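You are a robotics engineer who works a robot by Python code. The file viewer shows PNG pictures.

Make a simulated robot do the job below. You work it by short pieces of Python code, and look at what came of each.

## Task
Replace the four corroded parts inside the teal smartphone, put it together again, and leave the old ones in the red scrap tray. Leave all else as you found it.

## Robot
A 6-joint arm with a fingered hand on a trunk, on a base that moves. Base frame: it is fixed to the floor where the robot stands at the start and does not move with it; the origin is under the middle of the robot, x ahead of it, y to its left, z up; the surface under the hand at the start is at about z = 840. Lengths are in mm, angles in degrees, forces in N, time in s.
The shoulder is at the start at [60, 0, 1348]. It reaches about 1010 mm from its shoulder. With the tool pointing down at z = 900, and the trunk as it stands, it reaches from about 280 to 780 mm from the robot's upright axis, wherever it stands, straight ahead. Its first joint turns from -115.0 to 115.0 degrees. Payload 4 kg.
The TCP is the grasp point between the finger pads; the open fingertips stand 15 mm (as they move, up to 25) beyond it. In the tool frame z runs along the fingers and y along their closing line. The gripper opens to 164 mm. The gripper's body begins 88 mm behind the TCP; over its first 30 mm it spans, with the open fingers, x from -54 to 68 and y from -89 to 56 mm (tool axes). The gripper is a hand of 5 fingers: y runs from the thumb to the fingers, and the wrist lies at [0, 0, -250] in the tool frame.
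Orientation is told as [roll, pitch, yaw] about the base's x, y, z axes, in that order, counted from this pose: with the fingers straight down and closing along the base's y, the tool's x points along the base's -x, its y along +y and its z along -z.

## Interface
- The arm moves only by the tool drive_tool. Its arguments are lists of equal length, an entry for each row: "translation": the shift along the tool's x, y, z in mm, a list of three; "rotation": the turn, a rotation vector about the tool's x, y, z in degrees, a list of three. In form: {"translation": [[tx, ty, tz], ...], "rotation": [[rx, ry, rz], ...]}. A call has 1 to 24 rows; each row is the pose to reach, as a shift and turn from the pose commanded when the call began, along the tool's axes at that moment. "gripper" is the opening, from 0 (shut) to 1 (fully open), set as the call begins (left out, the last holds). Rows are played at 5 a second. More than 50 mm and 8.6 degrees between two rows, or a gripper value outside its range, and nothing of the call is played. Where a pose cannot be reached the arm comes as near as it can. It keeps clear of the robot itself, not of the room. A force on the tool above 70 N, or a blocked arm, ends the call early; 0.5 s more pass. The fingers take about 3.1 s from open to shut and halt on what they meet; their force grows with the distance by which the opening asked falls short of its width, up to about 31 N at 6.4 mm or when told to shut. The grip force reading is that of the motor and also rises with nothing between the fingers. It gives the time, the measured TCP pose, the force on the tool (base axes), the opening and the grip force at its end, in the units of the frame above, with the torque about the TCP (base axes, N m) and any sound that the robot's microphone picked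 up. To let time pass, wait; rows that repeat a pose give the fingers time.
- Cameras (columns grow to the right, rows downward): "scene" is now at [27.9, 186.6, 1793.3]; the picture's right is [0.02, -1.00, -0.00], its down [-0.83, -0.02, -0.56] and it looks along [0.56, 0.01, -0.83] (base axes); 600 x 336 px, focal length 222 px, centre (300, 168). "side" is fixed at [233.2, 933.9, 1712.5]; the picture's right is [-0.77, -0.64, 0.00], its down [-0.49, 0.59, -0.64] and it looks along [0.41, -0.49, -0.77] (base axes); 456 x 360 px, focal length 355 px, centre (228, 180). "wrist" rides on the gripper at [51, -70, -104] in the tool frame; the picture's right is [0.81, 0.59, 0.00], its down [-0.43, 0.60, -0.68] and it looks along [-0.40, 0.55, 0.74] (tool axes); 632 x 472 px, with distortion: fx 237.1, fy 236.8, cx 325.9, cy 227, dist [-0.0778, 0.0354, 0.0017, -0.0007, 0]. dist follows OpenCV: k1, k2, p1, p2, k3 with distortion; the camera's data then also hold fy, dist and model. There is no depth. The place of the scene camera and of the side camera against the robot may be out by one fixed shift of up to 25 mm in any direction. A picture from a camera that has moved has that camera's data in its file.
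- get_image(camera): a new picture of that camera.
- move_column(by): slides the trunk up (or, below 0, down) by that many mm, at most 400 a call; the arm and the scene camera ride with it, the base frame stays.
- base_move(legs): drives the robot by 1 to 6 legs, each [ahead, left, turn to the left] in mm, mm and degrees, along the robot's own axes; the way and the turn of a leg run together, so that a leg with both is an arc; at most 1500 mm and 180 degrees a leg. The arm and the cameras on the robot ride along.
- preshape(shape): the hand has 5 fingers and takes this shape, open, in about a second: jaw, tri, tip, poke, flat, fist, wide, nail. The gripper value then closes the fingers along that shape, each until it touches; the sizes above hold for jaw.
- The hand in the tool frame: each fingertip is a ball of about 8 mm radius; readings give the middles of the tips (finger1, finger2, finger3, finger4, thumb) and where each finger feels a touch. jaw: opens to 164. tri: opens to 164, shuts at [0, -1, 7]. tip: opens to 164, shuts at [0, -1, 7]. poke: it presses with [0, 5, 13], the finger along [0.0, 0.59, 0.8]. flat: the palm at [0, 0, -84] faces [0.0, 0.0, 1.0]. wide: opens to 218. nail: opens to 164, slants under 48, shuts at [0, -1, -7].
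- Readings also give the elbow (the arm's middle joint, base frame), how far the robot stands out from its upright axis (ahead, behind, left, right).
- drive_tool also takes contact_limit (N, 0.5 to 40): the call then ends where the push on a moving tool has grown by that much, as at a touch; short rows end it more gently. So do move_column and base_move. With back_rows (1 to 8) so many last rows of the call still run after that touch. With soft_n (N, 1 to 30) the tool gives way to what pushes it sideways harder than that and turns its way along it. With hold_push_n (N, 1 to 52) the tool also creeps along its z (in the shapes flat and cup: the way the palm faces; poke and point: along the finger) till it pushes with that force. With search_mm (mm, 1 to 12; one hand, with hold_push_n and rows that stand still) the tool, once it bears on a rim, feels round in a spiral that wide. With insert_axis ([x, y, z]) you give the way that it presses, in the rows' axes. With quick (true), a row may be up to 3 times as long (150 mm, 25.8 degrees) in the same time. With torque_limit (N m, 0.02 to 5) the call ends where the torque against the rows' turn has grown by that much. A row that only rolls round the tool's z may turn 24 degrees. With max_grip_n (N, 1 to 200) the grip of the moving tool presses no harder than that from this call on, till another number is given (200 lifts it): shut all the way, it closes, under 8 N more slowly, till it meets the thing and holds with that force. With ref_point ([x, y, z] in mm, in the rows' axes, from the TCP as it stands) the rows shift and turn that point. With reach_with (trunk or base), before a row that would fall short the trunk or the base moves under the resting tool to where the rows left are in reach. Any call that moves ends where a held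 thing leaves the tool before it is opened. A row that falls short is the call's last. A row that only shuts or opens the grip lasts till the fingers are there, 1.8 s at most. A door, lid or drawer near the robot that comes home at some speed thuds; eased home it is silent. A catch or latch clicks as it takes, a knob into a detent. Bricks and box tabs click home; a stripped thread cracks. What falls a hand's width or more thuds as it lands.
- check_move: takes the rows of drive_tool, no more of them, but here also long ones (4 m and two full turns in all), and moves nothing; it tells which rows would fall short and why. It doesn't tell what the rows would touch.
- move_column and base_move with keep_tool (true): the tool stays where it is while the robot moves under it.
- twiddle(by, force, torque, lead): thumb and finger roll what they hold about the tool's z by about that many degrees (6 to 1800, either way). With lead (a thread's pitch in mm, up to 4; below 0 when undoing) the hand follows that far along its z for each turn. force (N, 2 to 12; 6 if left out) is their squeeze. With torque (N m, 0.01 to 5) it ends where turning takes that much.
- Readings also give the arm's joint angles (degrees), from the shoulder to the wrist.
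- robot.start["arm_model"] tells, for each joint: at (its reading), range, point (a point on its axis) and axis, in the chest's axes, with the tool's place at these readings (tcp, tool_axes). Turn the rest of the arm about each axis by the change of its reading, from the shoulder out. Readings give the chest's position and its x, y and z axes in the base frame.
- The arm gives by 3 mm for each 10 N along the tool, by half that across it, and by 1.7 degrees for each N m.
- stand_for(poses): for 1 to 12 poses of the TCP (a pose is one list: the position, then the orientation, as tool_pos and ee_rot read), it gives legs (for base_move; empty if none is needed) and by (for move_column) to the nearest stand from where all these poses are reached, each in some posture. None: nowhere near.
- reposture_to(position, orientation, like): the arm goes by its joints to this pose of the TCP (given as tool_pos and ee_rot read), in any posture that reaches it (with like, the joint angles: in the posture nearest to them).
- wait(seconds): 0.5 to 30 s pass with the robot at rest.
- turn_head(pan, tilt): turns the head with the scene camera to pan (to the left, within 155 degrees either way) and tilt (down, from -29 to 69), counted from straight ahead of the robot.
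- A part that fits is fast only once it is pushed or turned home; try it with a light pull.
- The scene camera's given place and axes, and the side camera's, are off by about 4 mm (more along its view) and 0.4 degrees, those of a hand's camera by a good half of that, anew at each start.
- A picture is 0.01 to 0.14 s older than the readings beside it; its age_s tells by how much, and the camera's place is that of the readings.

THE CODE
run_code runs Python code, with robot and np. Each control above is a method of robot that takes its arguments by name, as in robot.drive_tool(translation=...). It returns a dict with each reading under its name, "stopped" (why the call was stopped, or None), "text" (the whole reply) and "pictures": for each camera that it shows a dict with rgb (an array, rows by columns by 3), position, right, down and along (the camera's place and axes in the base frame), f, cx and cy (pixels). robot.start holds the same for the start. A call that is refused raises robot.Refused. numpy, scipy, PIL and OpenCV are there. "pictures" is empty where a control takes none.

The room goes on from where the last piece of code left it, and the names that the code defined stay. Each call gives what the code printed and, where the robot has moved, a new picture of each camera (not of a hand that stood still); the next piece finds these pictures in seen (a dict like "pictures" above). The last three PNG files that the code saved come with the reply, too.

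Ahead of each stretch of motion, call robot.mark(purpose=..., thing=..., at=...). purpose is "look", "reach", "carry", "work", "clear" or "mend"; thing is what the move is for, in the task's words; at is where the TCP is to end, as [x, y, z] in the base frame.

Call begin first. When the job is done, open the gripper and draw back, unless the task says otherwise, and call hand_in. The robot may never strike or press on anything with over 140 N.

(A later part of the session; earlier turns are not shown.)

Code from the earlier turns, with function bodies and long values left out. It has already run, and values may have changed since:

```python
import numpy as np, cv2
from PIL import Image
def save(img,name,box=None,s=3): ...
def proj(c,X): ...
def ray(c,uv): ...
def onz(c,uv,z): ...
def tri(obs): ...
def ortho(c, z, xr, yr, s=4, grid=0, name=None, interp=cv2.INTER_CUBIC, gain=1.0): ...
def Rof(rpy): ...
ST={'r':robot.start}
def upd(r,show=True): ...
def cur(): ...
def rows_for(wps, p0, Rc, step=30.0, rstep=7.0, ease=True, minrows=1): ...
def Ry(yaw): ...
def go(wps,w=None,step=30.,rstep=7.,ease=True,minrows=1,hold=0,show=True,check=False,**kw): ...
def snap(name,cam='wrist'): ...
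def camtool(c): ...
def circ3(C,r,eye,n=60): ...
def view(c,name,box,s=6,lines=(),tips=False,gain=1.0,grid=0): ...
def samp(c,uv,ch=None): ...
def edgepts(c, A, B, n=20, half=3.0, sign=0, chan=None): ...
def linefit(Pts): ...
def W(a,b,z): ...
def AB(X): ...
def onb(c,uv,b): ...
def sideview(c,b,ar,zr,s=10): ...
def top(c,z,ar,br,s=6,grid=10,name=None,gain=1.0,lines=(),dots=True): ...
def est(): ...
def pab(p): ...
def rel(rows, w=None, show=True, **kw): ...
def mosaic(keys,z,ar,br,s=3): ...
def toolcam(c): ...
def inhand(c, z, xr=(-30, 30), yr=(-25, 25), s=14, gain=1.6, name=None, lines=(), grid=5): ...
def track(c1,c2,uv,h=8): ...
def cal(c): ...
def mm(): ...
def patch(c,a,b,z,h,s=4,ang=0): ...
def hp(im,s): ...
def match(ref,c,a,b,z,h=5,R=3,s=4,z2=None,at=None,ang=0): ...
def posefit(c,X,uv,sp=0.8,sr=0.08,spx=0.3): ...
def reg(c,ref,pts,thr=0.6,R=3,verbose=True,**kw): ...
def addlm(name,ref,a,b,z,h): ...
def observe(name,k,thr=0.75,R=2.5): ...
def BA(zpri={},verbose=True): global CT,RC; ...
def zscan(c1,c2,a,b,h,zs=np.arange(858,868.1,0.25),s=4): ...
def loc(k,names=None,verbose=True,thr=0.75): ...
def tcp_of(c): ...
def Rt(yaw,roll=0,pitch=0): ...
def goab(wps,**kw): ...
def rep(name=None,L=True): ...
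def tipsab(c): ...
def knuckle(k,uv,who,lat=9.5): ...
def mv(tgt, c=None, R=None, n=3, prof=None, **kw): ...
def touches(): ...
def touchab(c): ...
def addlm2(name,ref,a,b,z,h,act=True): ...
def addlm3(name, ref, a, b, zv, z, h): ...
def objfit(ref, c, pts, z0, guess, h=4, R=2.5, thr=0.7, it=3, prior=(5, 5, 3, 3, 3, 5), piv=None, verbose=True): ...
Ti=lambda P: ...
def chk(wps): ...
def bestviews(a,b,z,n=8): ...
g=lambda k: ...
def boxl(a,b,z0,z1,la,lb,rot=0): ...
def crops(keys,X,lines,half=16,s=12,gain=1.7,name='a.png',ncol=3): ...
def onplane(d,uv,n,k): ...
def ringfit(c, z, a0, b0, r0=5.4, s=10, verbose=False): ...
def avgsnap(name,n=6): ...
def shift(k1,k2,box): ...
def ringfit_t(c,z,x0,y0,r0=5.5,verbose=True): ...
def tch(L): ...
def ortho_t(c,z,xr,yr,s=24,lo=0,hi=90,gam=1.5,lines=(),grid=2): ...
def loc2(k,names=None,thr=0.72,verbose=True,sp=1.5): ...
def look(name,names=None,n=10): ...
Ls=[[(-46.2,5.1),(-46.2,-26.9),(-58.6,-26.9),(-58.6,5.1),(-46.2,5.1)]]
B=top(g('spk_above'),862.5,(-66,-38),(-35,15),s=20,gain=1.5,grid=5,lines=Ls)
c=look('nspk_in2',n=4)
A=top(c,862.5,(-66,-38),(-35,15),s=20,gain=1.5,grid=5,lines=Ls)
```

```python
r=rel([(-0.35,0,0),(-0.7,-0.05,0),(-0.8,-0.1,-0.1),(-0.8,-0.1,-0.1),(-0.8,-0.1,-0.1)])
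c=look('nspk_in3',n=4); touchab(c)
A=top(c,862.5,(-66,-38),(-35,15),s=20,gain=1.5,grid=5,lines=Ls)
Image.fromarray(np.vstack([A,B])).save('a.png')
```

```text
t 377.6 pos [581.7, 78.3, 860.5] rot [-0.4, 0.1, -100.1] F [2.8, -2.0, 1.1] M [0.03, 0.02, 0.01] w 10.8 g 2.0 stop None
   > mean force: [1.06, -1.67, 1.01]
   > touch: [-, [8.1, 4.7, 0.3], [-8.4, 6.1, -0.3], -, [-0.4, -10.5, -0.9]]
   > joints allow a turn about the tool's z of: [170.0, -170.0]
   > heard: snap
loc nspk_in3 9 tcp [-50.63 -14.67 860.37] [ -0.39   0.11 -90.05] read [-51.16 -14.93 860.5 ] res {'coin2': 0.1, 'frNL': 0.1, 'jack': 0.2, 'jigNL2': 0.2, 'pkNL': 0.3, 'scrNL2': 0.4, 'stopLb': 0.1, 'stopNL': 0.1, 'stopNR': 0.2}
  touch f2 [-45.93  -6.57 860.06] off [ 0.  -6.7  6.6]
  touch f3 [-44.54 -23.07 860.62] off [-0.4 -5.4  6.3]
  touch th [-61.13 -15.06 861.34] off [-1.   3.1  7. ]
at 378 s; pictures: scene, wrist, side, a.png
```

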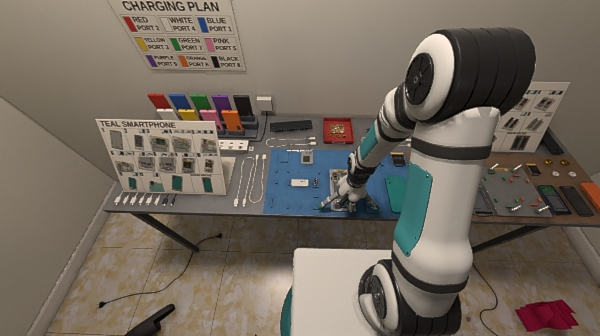

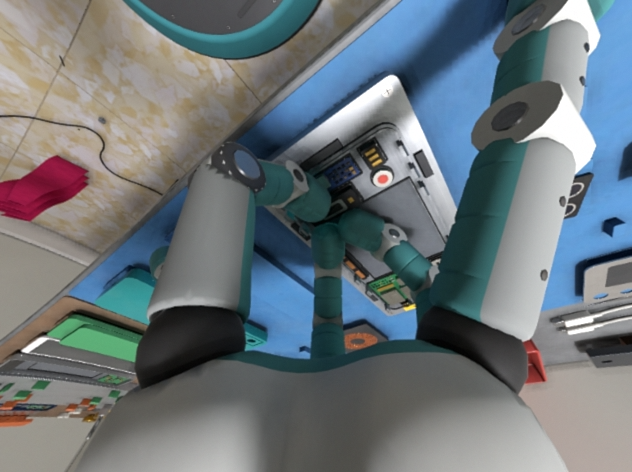

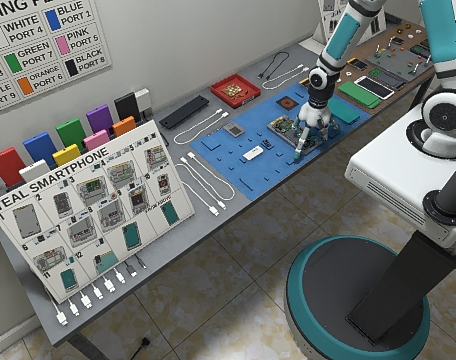

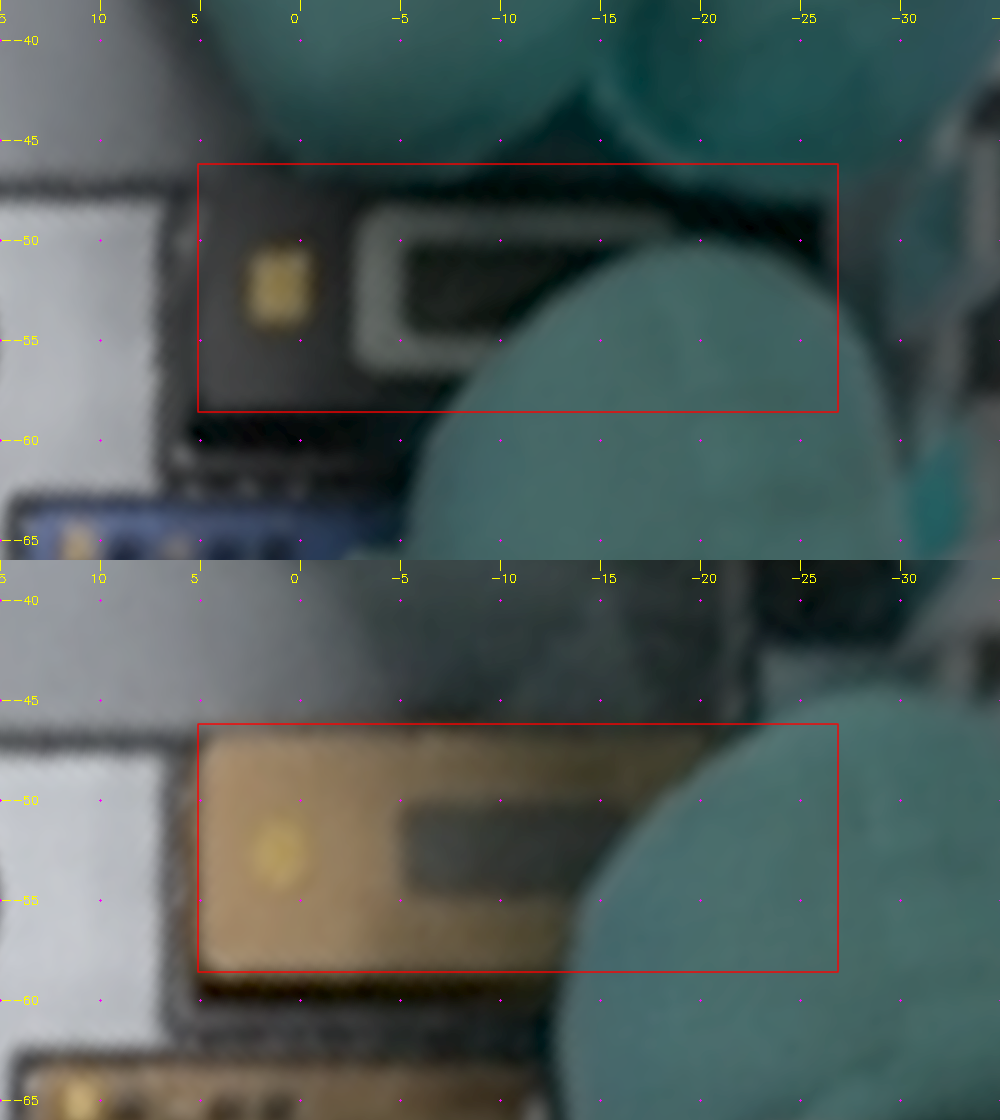

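```python
robot.mark(purpose='work',thing='new loudspeaker (light pull check)',at=W(-50.6,-14.8,863).tolist())
r=rel([(0.2,-0.2,1.2),(0.2,-0.3,2.6),(0.2,-0.3,2.8),(0.2,-0.3,2.8)])
c=look('nspk_pull',n=2); touchab(c)
A=top(c,862.5,(-66,-38),(-35,15),s=20,gain=1.5,grid=5,lines=Ls); Image.fromarray(A).save('a.png')
for x in bestviews(167,-258,853,12): print(x)
A=top(g('w2'),853,(100,240),(-340,-190),s=5,gain=1.3,grid=10); B=top(g('ncam_above'),853,(100,240),(-340,-190),s=5,gain=1.3,grid=10)
Image.fromarray(np.hstack([A,B])).save('b.png')
A=top(g('in2'),862.9,(-55,35),(-45,45),s=8,gain=1.3,grid=10); B=top(g('bat_above'),862.9,(-55,35),(-45,45),s=8,gain=1.3,grid=10)
Image.fromarray(np.hstack([A,B])).save('c.png')
```

```text
t 378.8 pos [580.4, 78.6, 862.4] rot [-0.4, 0.1, -100.1] F [0.0, -0.4, -0.6] M [0.03, -0.01, 0.01] w 1.1 g 0.0 stop stopped in row 4: the held thing left the tool; the commanded pose is now the measured one
   > joints allow a turn about the tool's z of: [170.0, -170.0]
   > stopped in row 4: the held thing left the tool; the commanded pose is now the measured one
loc nspk_pull 9 tcp [-50.59 -14.94 863.27] [ -0.39   0.1  -90.05] read [-52.49 -14.86 862.4 ] res {'coin2': 0.2, 'frNL': 0.2, 'jack': 0.1, 'jigNL2': 0.2, 'pkNL': 0.2, 'scrNL2': 0.4, 'stopLb': 0.0, 'stopNL': 0.2, 'stopNR': 0.0}
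(np.float64(177.0), 'ncam_grip3', [480.0, 256.0])
(np.float64(177.0), 'ncam_touch2', [482.0, 255.0])
(np.float64(177.0), 'ncam_touch3', [481.0, 260.0])
(np.float64(178.0), 'ncam_grip', [480.0, 256.0])
(np.float64(179.0), 'ncam_low', [479.0, 253.0])
(np.float64(179.0), 'ncam_low2', [479.0, 252.0])
(np.float64(180.0), 'ncam_l1', [478.0, 251.0])
(np.float64(180.0), 'ncam_l2', [477.0, 251.0])
(np.float64(184.0), 'ncam_above2', [472.0, 246.0])
(np.float64(194.0), 'ncam_lift', [462.0, 225.0])
(np.float64(194.0), 'ncam_lift2', [462.0, 225.0])
(np.float64(212.0), 'ncam_touch', [299.0, 306.0])
at 379 s; pictures: scene, wrist, side, a.png, b.png, c.png
```

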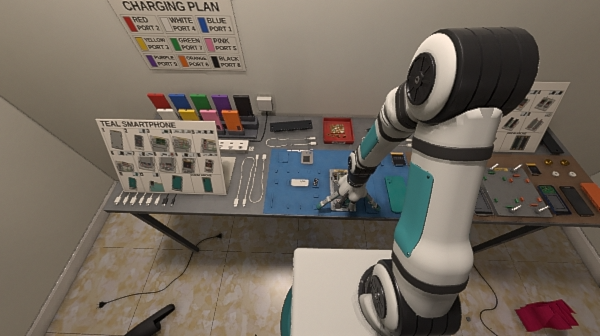

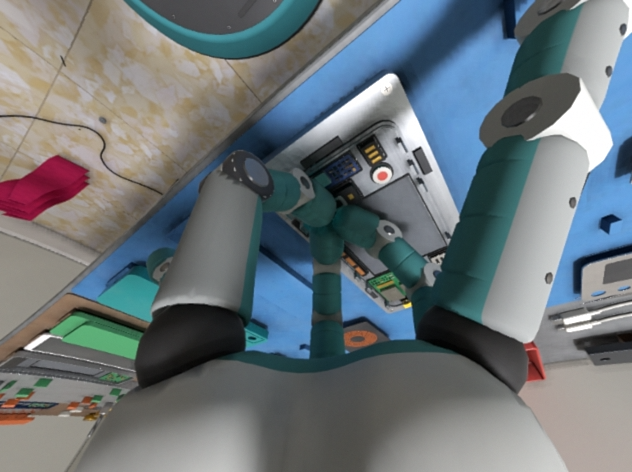

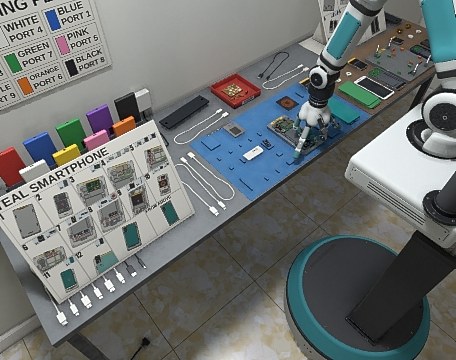

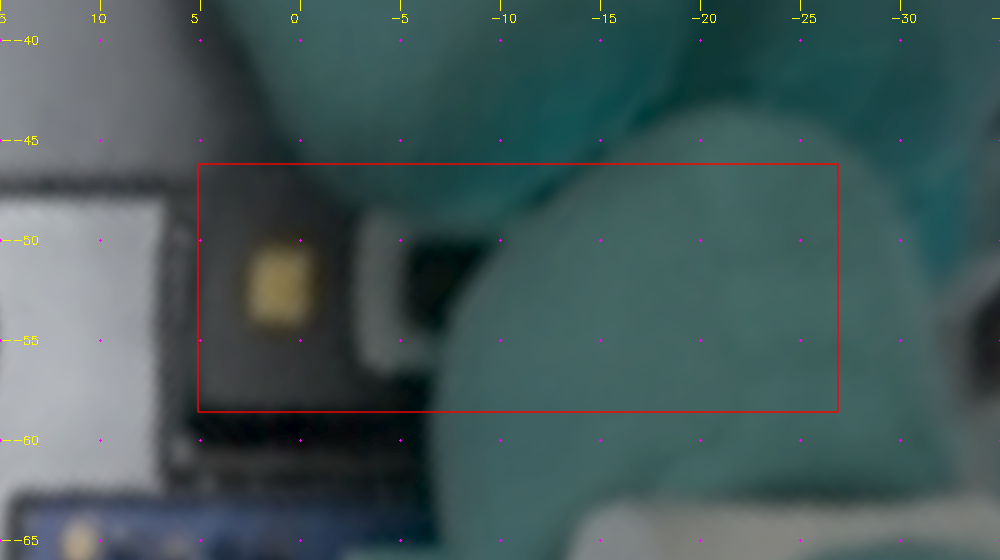

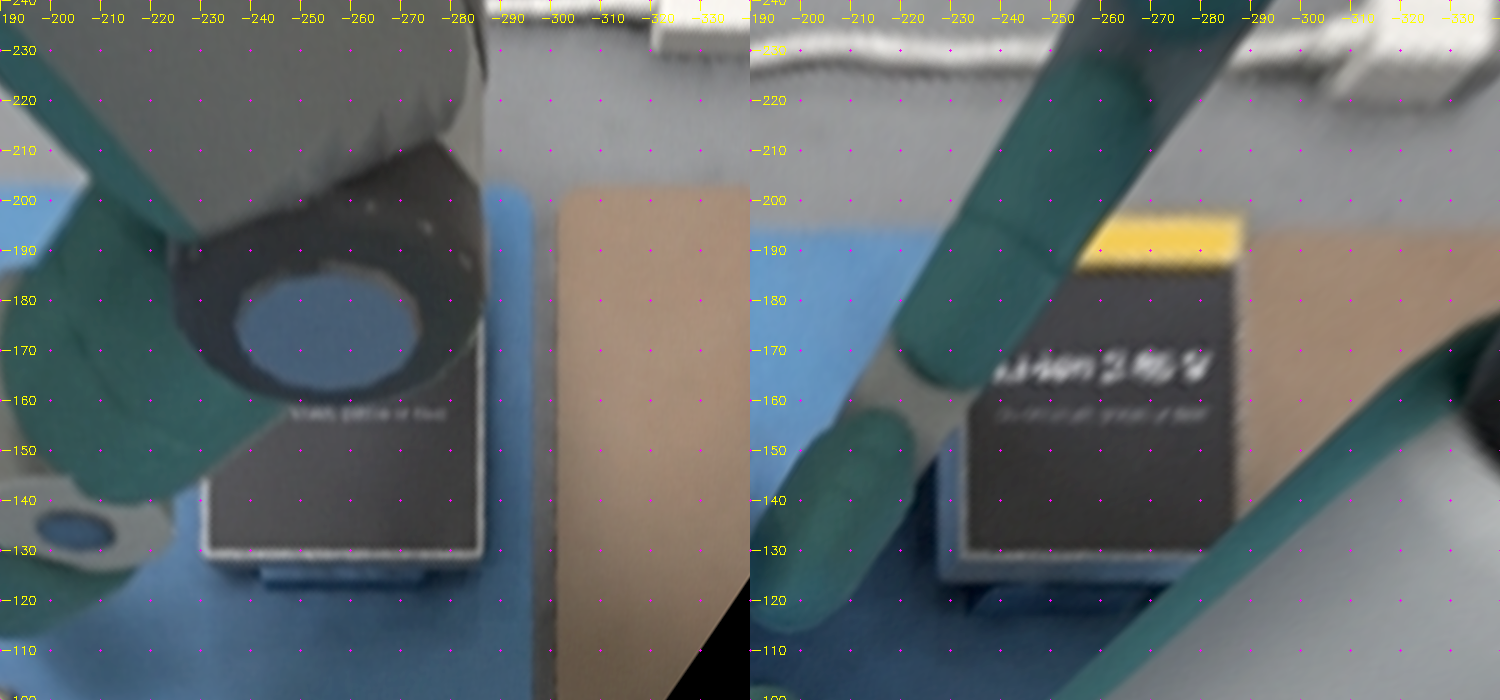

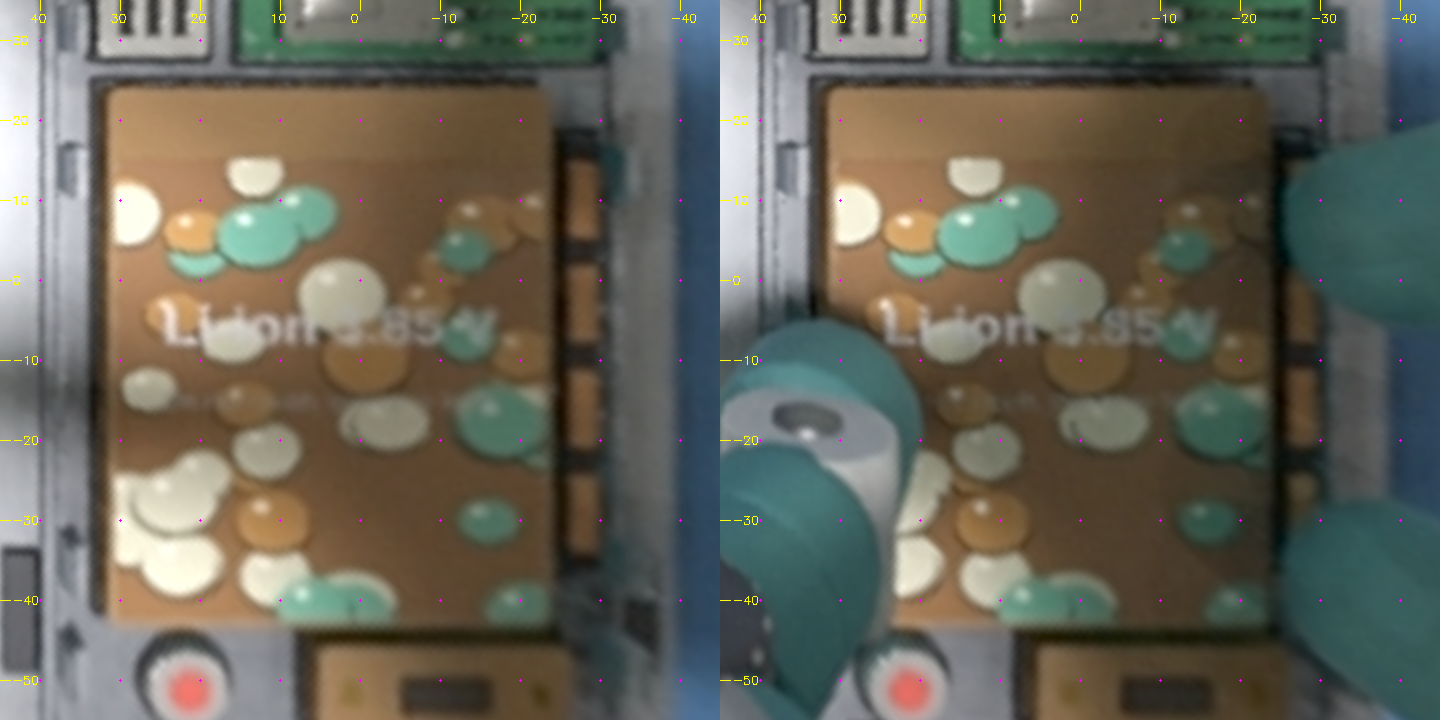

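```python
robot.mark(purpose='reach',thing='new battery',at=W(161,-263.7,869).tolist())
r=goab([(-48,-17,878,-92),(-25,-45,898,-102)],w=40,max_grip_n=200,step=25,rstep=7)
r=upd(robot.preshape(shape='tip'),False)
c=look('in3',n=4)
top(c,861,(-85,85),(-45,45),s=6,gain=1.3,name='b.png')
r=goab([(60,-150,900,-140),(150,-252,895,-176),(161,-263.7,882,-180)],w=51,step=25,rstep=7,hold=1)
avgsnap('nbat_above',6); c=cal('nbat_above'); print(mm(),tipsab(c))
top(c,854,(115,215),(-305,-215),s=9,gain=1.5,grid=5,name='a.png');
```

```text
t 380.1 pos [602.8, 43.9, 899.7] rot [0.0, 0.1, -112.1] F [1.1, 0.1, 0.1] M [0.04, 0.0, 0.05] w 39.2 g 0.0 stop None
   > joints allow a turn about the tool's z of: [160.0, -180.0]
loc in3 11 tcp [-23.77 -43.5  899.96] [   0.01    0.01 -101.99] read [-24.2  -44.99 899.9 ] res {'coin2': 0.1, 'ear': 0.2, 'jack': 0.7, 'o_ear': 0.4, 'o_sh': 0.2, 'per': 1.7, 'shA': 0.4, 'stopLb': 0.6, 'stopNL': 1.5, 'stopNR': 0.6, 'stopR': 0.6}
t 385.6 pos [749.1, -205.5, 880.6] rot [-0.1, 0.2, 170.0] F [-0.4, -0.1, 0.3] M [0.0, 0.0, 0.0] w 52.1 g 0.1 stop None
   > joints allow a turn about the tool's z of: [100.0, -240.0]
[ 163.2  -265.16  880.6 ] [[ 273.53 -229.28  890.35]
 [ 183.74 -292.53  874.92]
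 [ 143.14 -292.17  873.98]
 [  51.13 -228.48  889.77]
 [ 163.39 -230.15  874.36]]
at 386 s; pictures: scene, wrist, side, b.png, a.png
```

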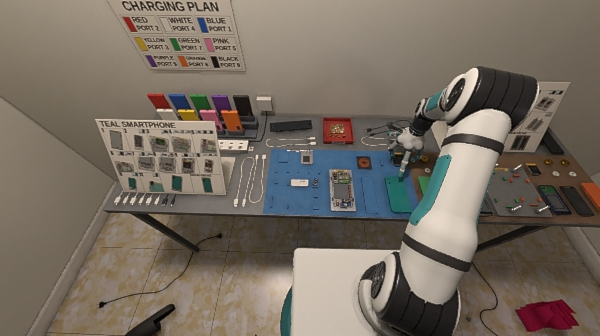

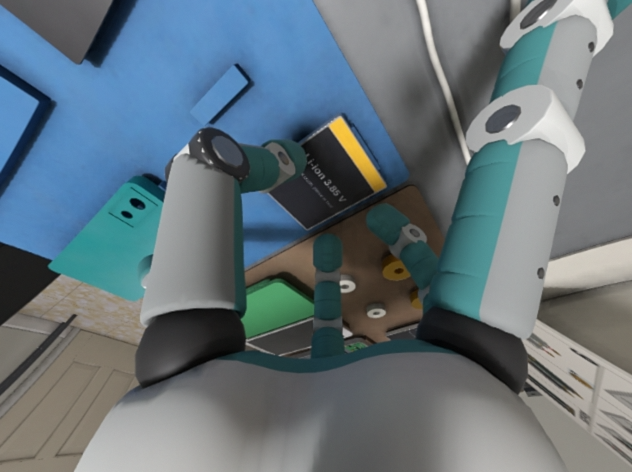

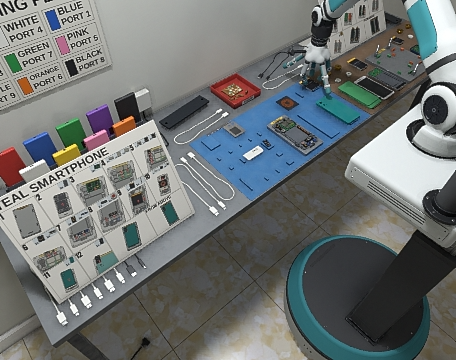

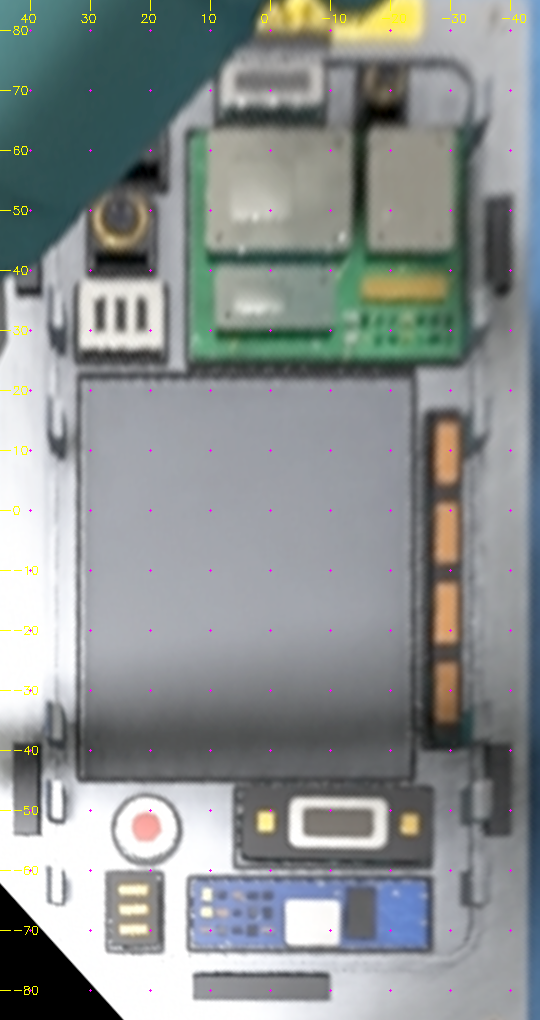

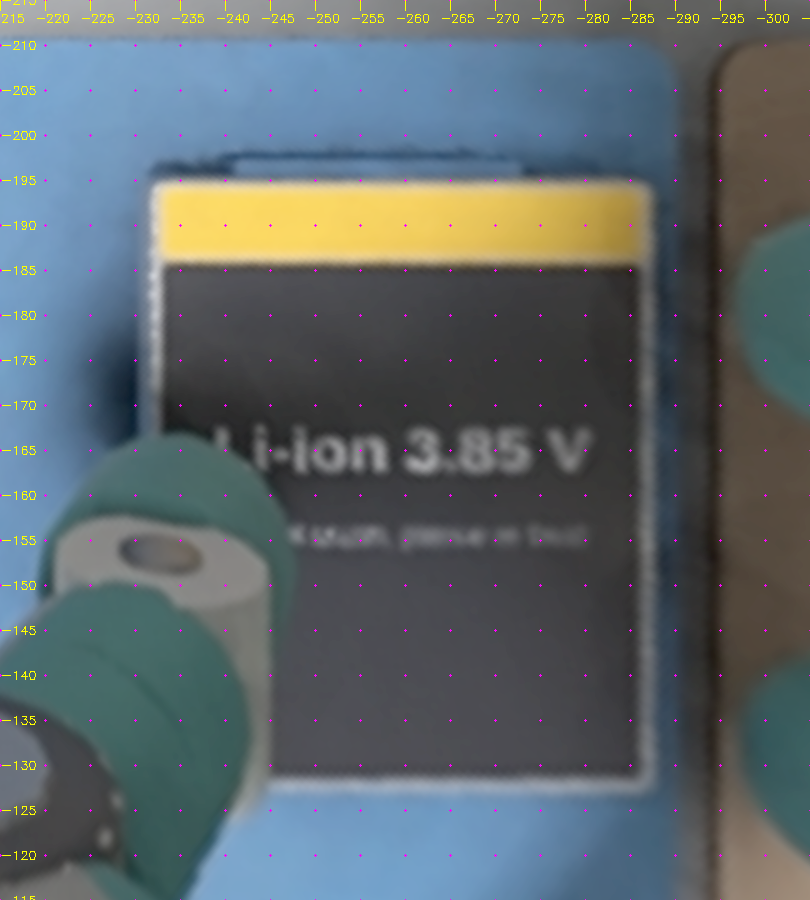

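```python
r=mv((159.6,-264.6,868.2),c,R=Rt(-180),prof=[(0.6,0.3),(1,0.6),(1,0.8),(1,0.9),(1,1),(1,1)],contact_limit=2.0)
avgsnap('nbat_touch',4); c=cal('nbat_touch'); touchab(c); print(mm(),tipsab(c))
top(c,855,(115,215),(-305,-215),s=9,gain=1.5,grid=5,name='a.png');
```

```text
cmd d [ -3.6    0.56 -12.4 ]
t 387.4 pos [742.5, -202.1, 869.3] rot [-0.1, 0.1, 170.0] F [-1.1, -0.5, 0.0] M [0.0, -0.02, 0.0] w 52.0 g 0.1 stop stopped in row 6: the force on the tool changed by as much as was asked; the commanded pose now lies on the row's line, as far along as the tool got
   > touch: [-, -, [-23.3, 23.9, 16.0], -, -]
   > joints allow a turn about the tool's z of: [100.0, -240.0]
   > stopped in row 6: the force on the tool changed by as much as was asked; the commanded pose now lies on the row's line, as far along as the tool got
  touch f3 [ 132.85 -286.86  853.22] off [-3.2 -3.1  9.5]
[ 156.1  -262.97  869.3 ] [[ 266.46 -227.09  878.86]
 [ 176.64 -290.34  863.59]
 [ 136.04 -289.97  862.72]
 [  44.05 -226.28  878.67]
 [ 156.28 -227.95  863.06]]
at 387 s; pictures: scene, wrist, side, a.png
```

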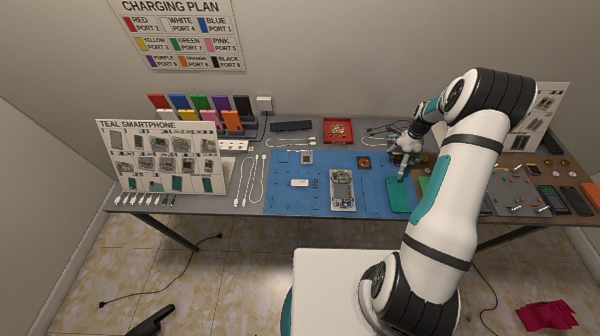

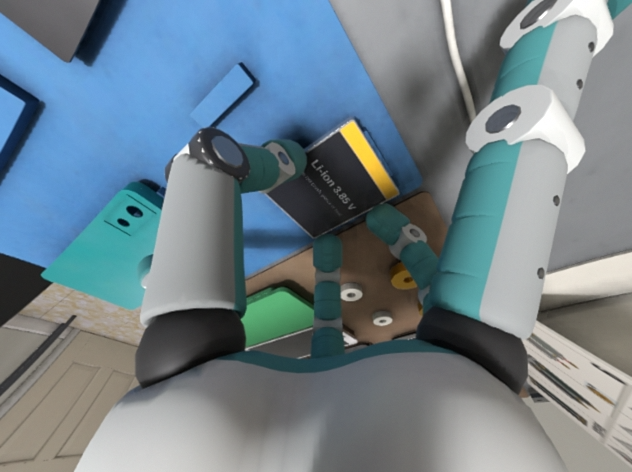

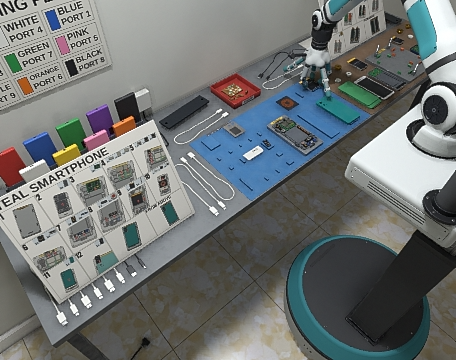

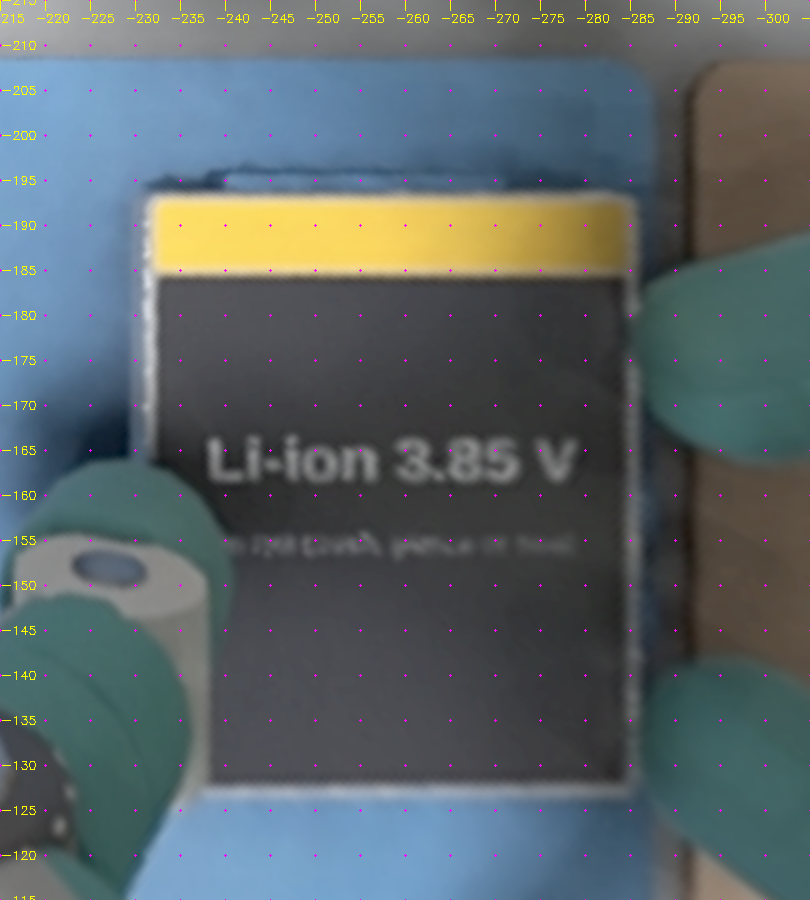

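```python
r=rel([(1.0,-0.6,0.1),(2.2,-1.0,0),(2.2,-1.0,-0.5),(2.2,-1.0,-0.8)],contact_limit=2.5); touchab(cal(snap('_')))
r=rel([(0,0,-0.3),(0,0,-0.6)]+[(0,0,-0.6)]*4,w=0,max_grip_n=4.5)
avgsnap('nbat_grip',4); c=cal('nbat_grip'); touchab(c); print(mm(),ST['r']['fingertips'])
ims=[ortho_t(c,14.5,(-38,42),(-42,32),s=9,hi=220,gam=1.4,grid=5),ortho_t(cal('bat2_up'),14.5,(-38,42),(-42,32),s=9,hi=220,gam=1.4,grid=5)]
Image.fromarray(np.hstack(ims)).save('a.png')
```

```text
t 388.4 pos [745.2, -203.9, 869.7] rot [-0.1, 0.1, 170.0] F [-0.8, -0.4, 0.8] M [-0.01, 0.02, -0.01] w 51.1 g 0.1 stop stopped in row 3: the force on the tool changed by as much as was asked; the commanded pose now lies on the row's line, as far along as the tool got
   > joints allow a turn about the tool's z of: [100.0, -240.0]
   > stopped in row 3: the force on the tool changed by as much as was asked; the commanded pose now lies on the row's line, as far along as the tool got
t 390.3 pos [745.2, -204.2, 869.8] rot [-0.1, 0.2, 170.0] F [0.4, -0.2, 2.7] M [-0.01, -0.03, -0.02] w 36.3 g 0.1 stop None
   > mean force: [0.07, -0.18, 2.14]
   > touch: [-, [4.3, 7.8, 15.4], -, -, [-1.2, -33.2, 16.4]]
   > joints allow a turn about the tool's z of: [100.0, -240.0]
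  touch f2 [ 163.49 -272.33  854.4 ] off [-2.  -0.5  9.7]
  touch th [ 157.96 -231.33  853.45] off [-1.3 -2.4 10.6]
[ 159.13 -264.56  869.8 ] [[113.4, -37.0, -11.6], [6.3, 8.3, 5.7], [-18.3, 24.5, 6.0], [-112.0, -36.8, -9.5], [0.1, -30.8, 5.8]]
at 390 s; pictures: scene, wrist, side, a.png
```

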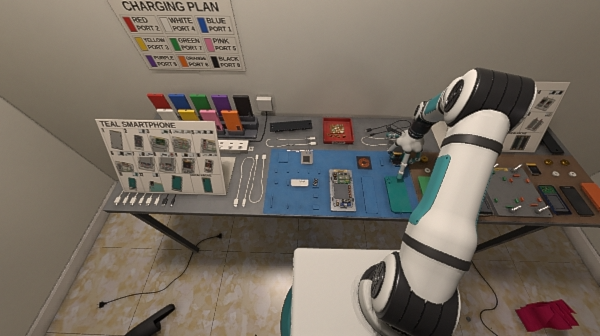

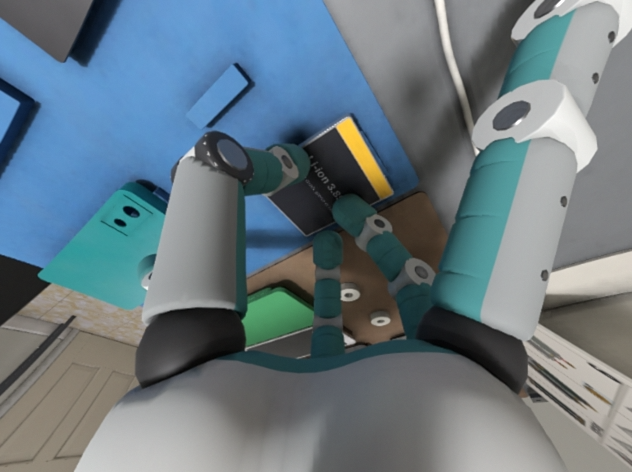

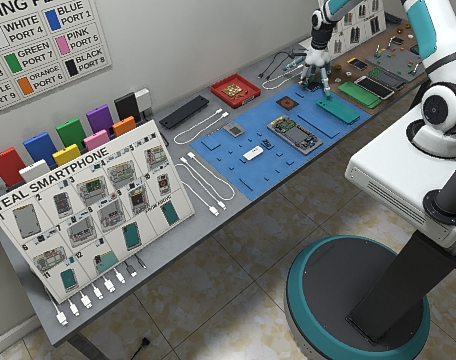

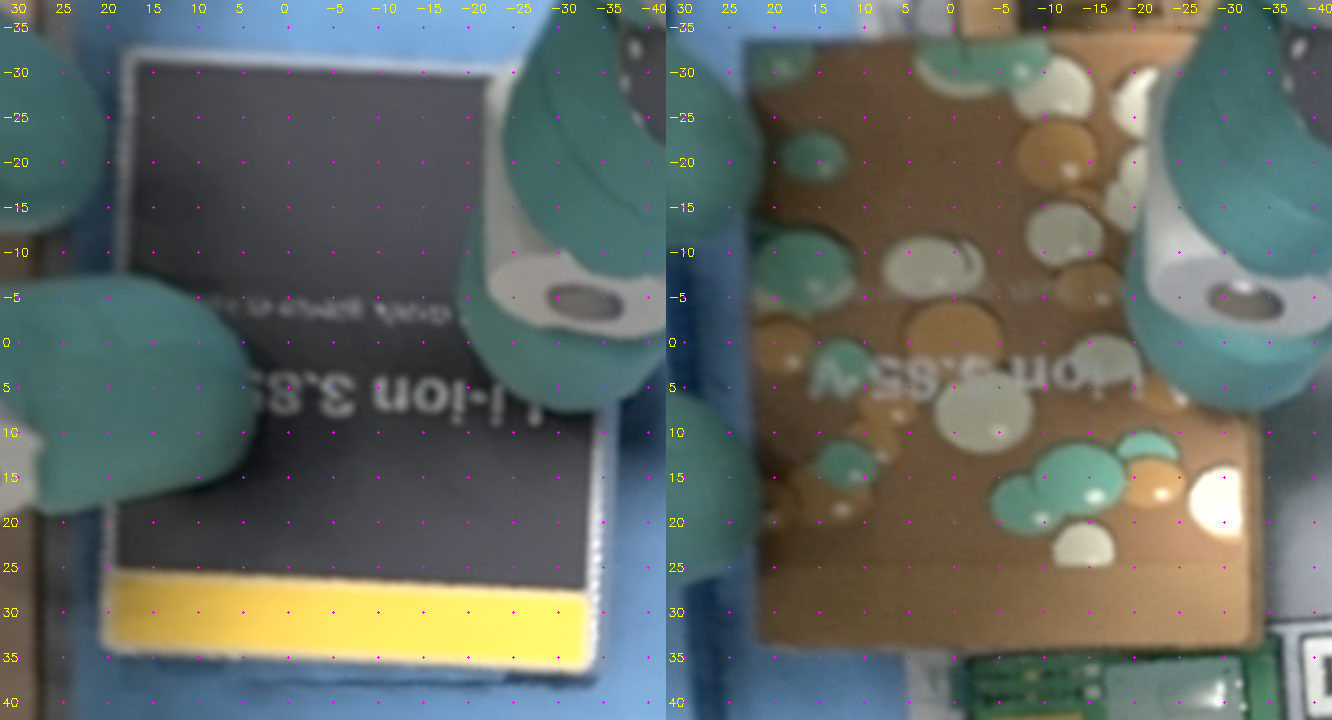

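```python
robot.mark(purpose='mend',thing='new battery (grip anew, deeper)',at=W(159.1,-262.5,868.2).tolist())
r=rel([(0,0,1.5),(0,0.6,2.5,-0.7),(0,1.4,2.5,-1.5),(0,2.0,2.0,-2.1),(0,2.0,0.5,-2.1),(0,2.0,-0.8,-2.1),(0,2.0,-1.4,-2.1),(0,2.0,-1.4,-2.1),(0,2.0,-1.4,-2.1)],w=52,max_grip_n=200)
avgsnap('nbat_touch2',4); c=cal('nbat_touch2'); touchab(c); print(mm(),ST['r']['fingertips'])
Lb=[[(-31.8,-33),(35.8,-33),(35.8,22.2),(-31.8,22.2),(-31.8,-33)]]
Image.fromarray(ortho_t(c,14,(-38,42),(-42,32),s=10,hi=220,gam=1.4,grid=5,lines=Lb)).save('a.png')
```

```text
t 392.3 pos [746.3, -202.2, 869.4] rot [0.0, 0.1, 167.9] F [0.1, 0.2, 0.0] M [-0.01, 0.03, 0.0] w 53.2 g 0.0 stop None
   > mean force: [0.43, 0.02, 0.22]
   > joints allow a turn about the tool's z of: [100.0, -240.0]
[ 159.86 -262.4   869.4 ] [[113.4, -37.0, -11.6], [20.4, 26.5, 5.5], [-20.4, 28.7, 6.0], [-112.0, -36.8, -9.5], [0.2, -33.3, 6.5]]
at 392 s; pictures: scene, wrist, side, a.png
```

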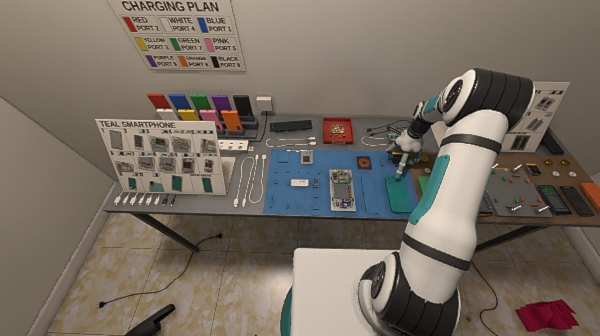

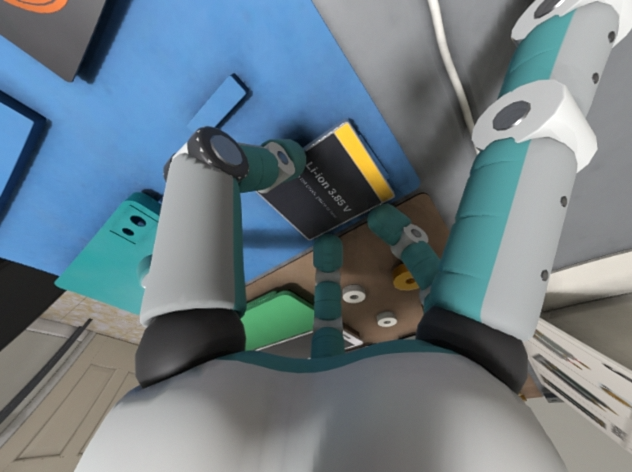

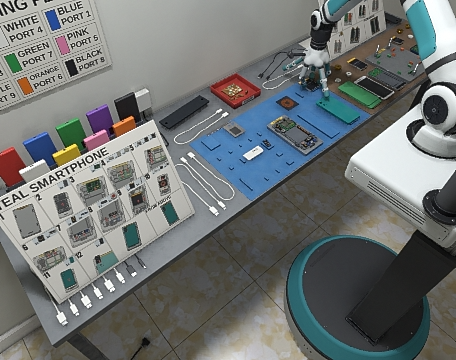

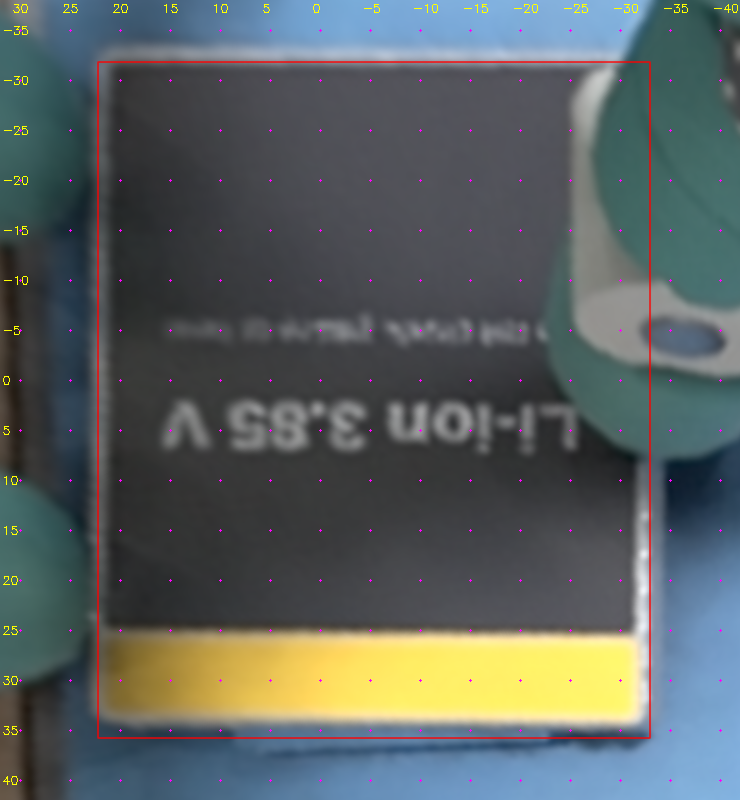

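```python
r=rel([(-0.3,0,-0.7),(-0.5,0,-1.3)]+[(-0.5,0,-1.3)]*4,w=38,max_grip_n=4.5)
avgsnap('nbat_grip2',4); c=cal('nbat_grip2'); touchab(c); print(mm(),ST['r']['fingertips'])
Image.fromarray(ortho_t(c,14,(-38,42),(-42,32),s=10,hi=220,gam=1.4,grid=5,lines=Lb)).save('a.png')
```

```text
t 394.1 pos [746.0, -202.3, 869.1] rot [-0.2, 0.0, 167.8] F [1.5, -1.0, 3.7] M [0.07, 0.0, -0.02] w 47.8 g 4.4 stop None
   > mean force: [1.35, -0.16, 4.4]
   > touch: [-, [20.9, 23.1, 15.3], [-19.0, 22.4, 15.4], -, [-1.3, -33.1, 15.6]]
   > joints allow a turn about the tool's z of: [100.0, -240.0]
  touch f2 [ 179.61 -286.37  853.72] off [ 3.1 -3.8  9.4]
  touch f3 [ 139.76 -284.17  853.62] off [-0.9 -3.9  8.3]
  touch th [ 159.53 -229.37  853.62] off [-1.3 -1.   8.5]
[ 159.58 -262.55  869.1 ] [[103.3, -33.0, -2.4], [17.8, 26.9, 5.9], [-18.1, 26.3, 7.1], [-96.2, -30.9, 1.2], [0.0, -32.1, 7.1]]
at 394 s; pictures: scene, wrist, side, a.png
```

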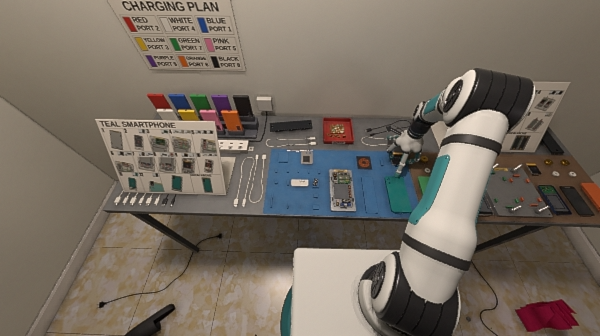

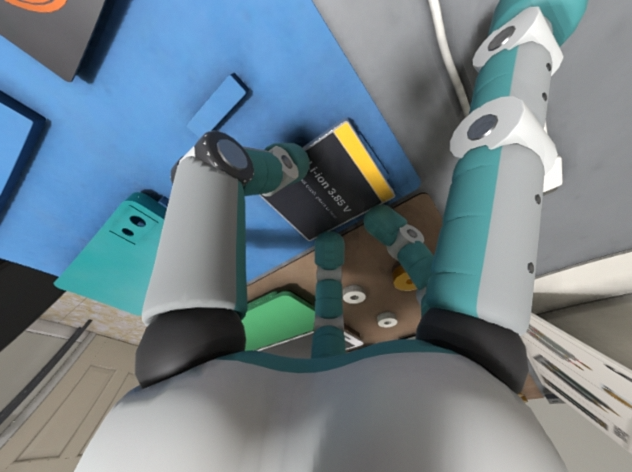

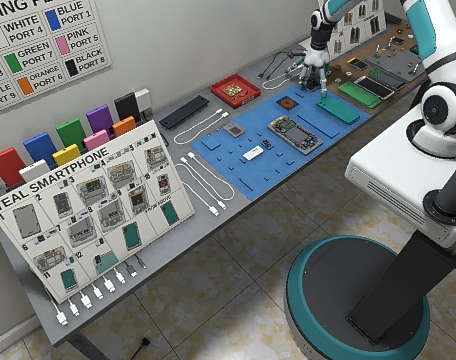

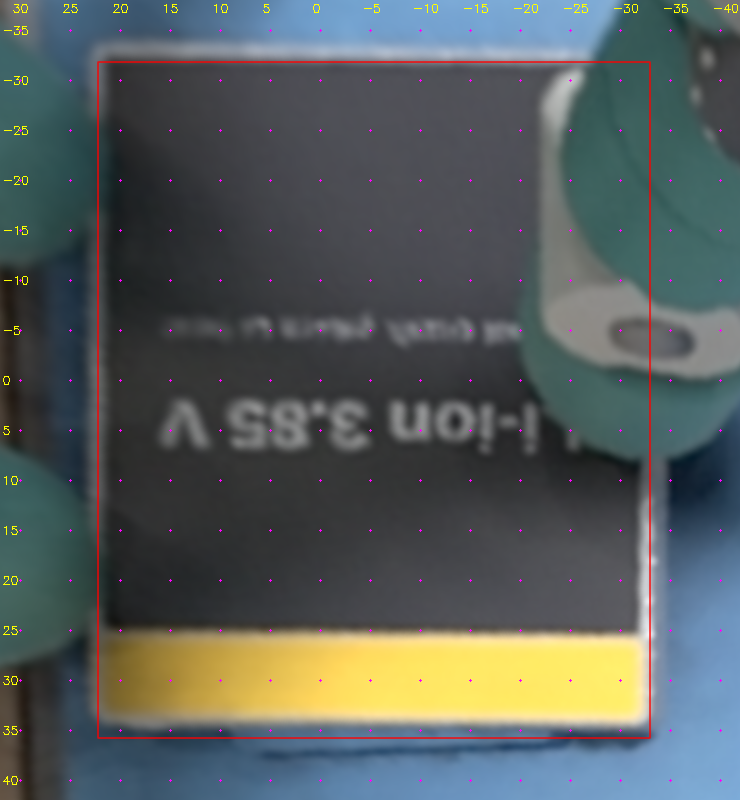

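```python
robot.mark(purpose='carry',thing='new battery',at=W(-10,-1.5,878).tolist())
r=rel([(0,0,1.5),(0,0,4),(0,0,8),(0,0,11),(0,0,11),(0,0,11)],max_grip_n=5)
avgsnap('nbat_l1',4); c=cal('nbat_l1'); touchab(c); print(mm(),ST['r']['fingertips'])
Image.fromarray(ortho_t(c,14,(-38,42),(-42,32),s=10,hi=220,gam=1.4,grid=5,lines=Lb)).save('a.png')
```

```text
t 395.7 pos [745.8, -202.9, 876.9] rot [-0.1, 0.0, 167.9] F [-0.1, -0.9, -0.6] M [0.0, -0.02, 0.0] w 47.6 g 5.1 stop None
   > mean force: [-0.06, -0.07, -0.48]
   > touch: [-, [20.9, 23.1, 14.2], [-19.4, 22.0, 14.9], -, [-0.6, -33.6, 14.8]]
   > joints allow a turn about the tool's z of: [100.0, -240.0]
  touch f2 [ 179.55 -286.99  862.66] off [ 3.1 -3.8  8.3]
  touch f3 [ 139.32 -284.44  861.96] off [-1.3 -4.3  7.8]
  touch th [ 160.1  -229.55  862.16] off [-0.6 -1.5  7.7]
[ 159.49 -263.18  876.9 ] [[94.9, -31.1, 2.1], [17.8, 26.9, 5.9], [-18.1, 26.3, 7.1], [-92.8, -30.0, 3.1], [0.0, -32.1, 7.1]]
at 396 s; pictures: scene, wrist, side, a.png
```

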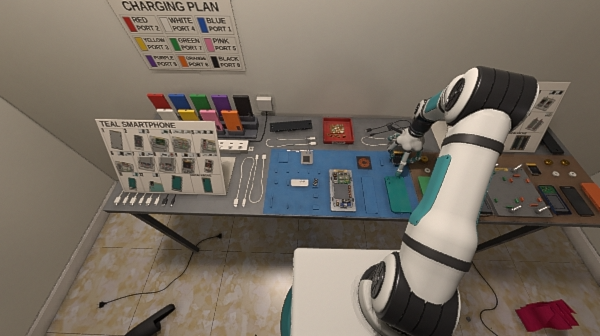

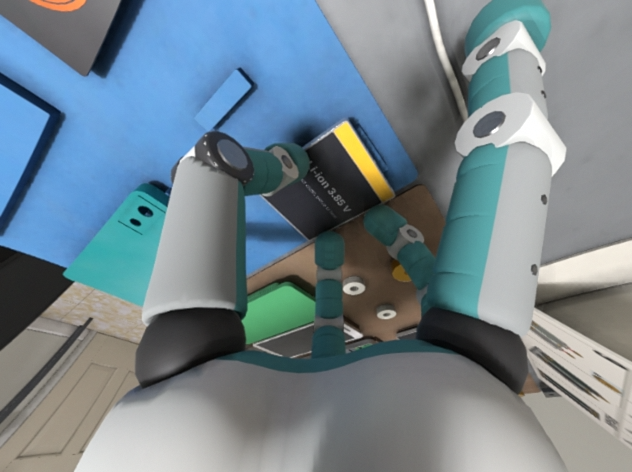

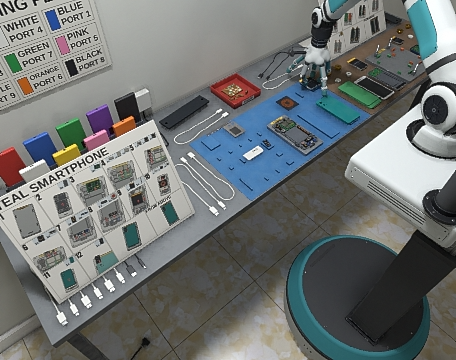

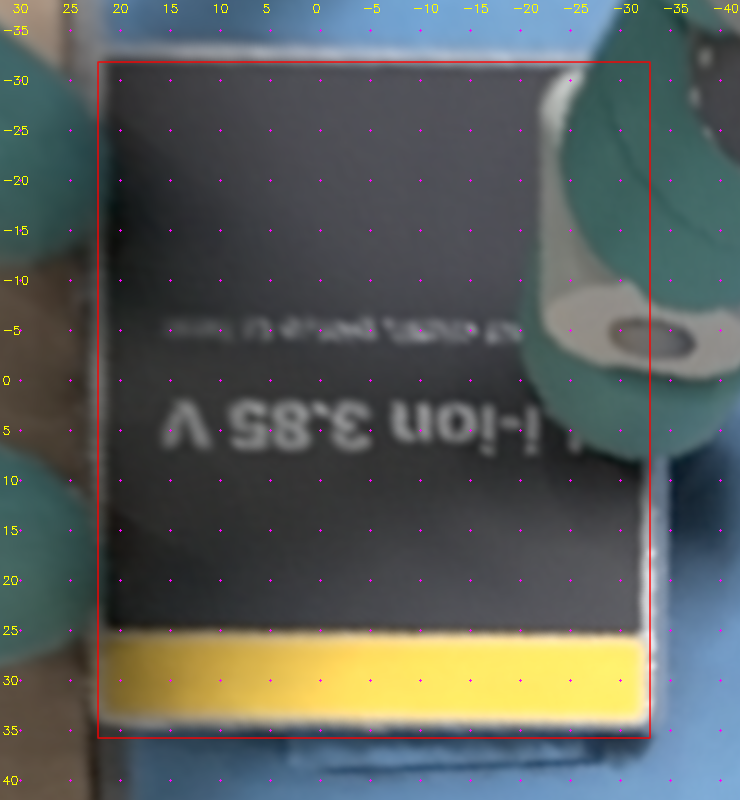

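```python
r=goab([(150,-250,890,-182),(70,-120,895,-181),(-2,-10,893,-179.6),(-10,-1.3,885.5,-179.55)],step=25,rstep=7,hold=2)
c=look('nbat_over',n=8); touchab(c)
Lb=[[(-33.4,-33),(34.4,-33),(34.4,22.5),(-33.4,22.5),(-33.4,-33)]]
Image.fromarray(ortho_t(c,14,(-38,42),(-42,32),s=10,hi=220,gam=1.4,grid=5,lines=Lb)).save('b.png')
zt=tcp_of(c)[0][2]-14; LS=[[(24.3,31.6),(24.3,-23.6),(-43.3,-23.6),(-43.3,31.6),(24.3,31.6)]]
top(c,zt,(-55,35),(-40,45),s=11,gain=1.4,grid=5,name='a.png',lines=LS);
```

```text
t 400.1 pos [625.5, 86.0, 885.0] rot [0.0, 0.0, 170.3] F [-0.6, -0.3, -0.4] M [0.05, 0.01, 0.03] w 47.6 g 5.2 stop None
   > mean force: [0.06, -0.03, -0.76]
   > touch: [-, [20.9, 22.4, 15.4], [-20.3, 21.9, 14.9], -, [-0.7, -32.7, 14.9]]
   > joints allow a turn about the tool's z of: [70.0, -270.0]
loc nbat_over 9 tcp [ -9.66  -0.74 885.09] [  -0.01    0.04 -179.71] read [ -9.38   0.3  885.  ] res {'cam2': 0.3, 'coin': 1.5, 'con': 0.1, 'ear': 0.3, 'o_ear': 0.8, 'o_sh': 0.5, 'per': 0.3, 'shA': 0.4, 'stopNR': 0.2}
  touch f2 [ 11.36 -23.03 869.7 ] off [ 3.1 -4.5  9.5]
  touch f3 [-29.84 -22.74 870.17] off [-2.2 -4.4  7.8]
  touch th [-10.52  31.95 870.2 ] off [-0.7 -0.6  7.8]
at 400 s; pictures: scene, wrist, side, b.png, a.png
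```

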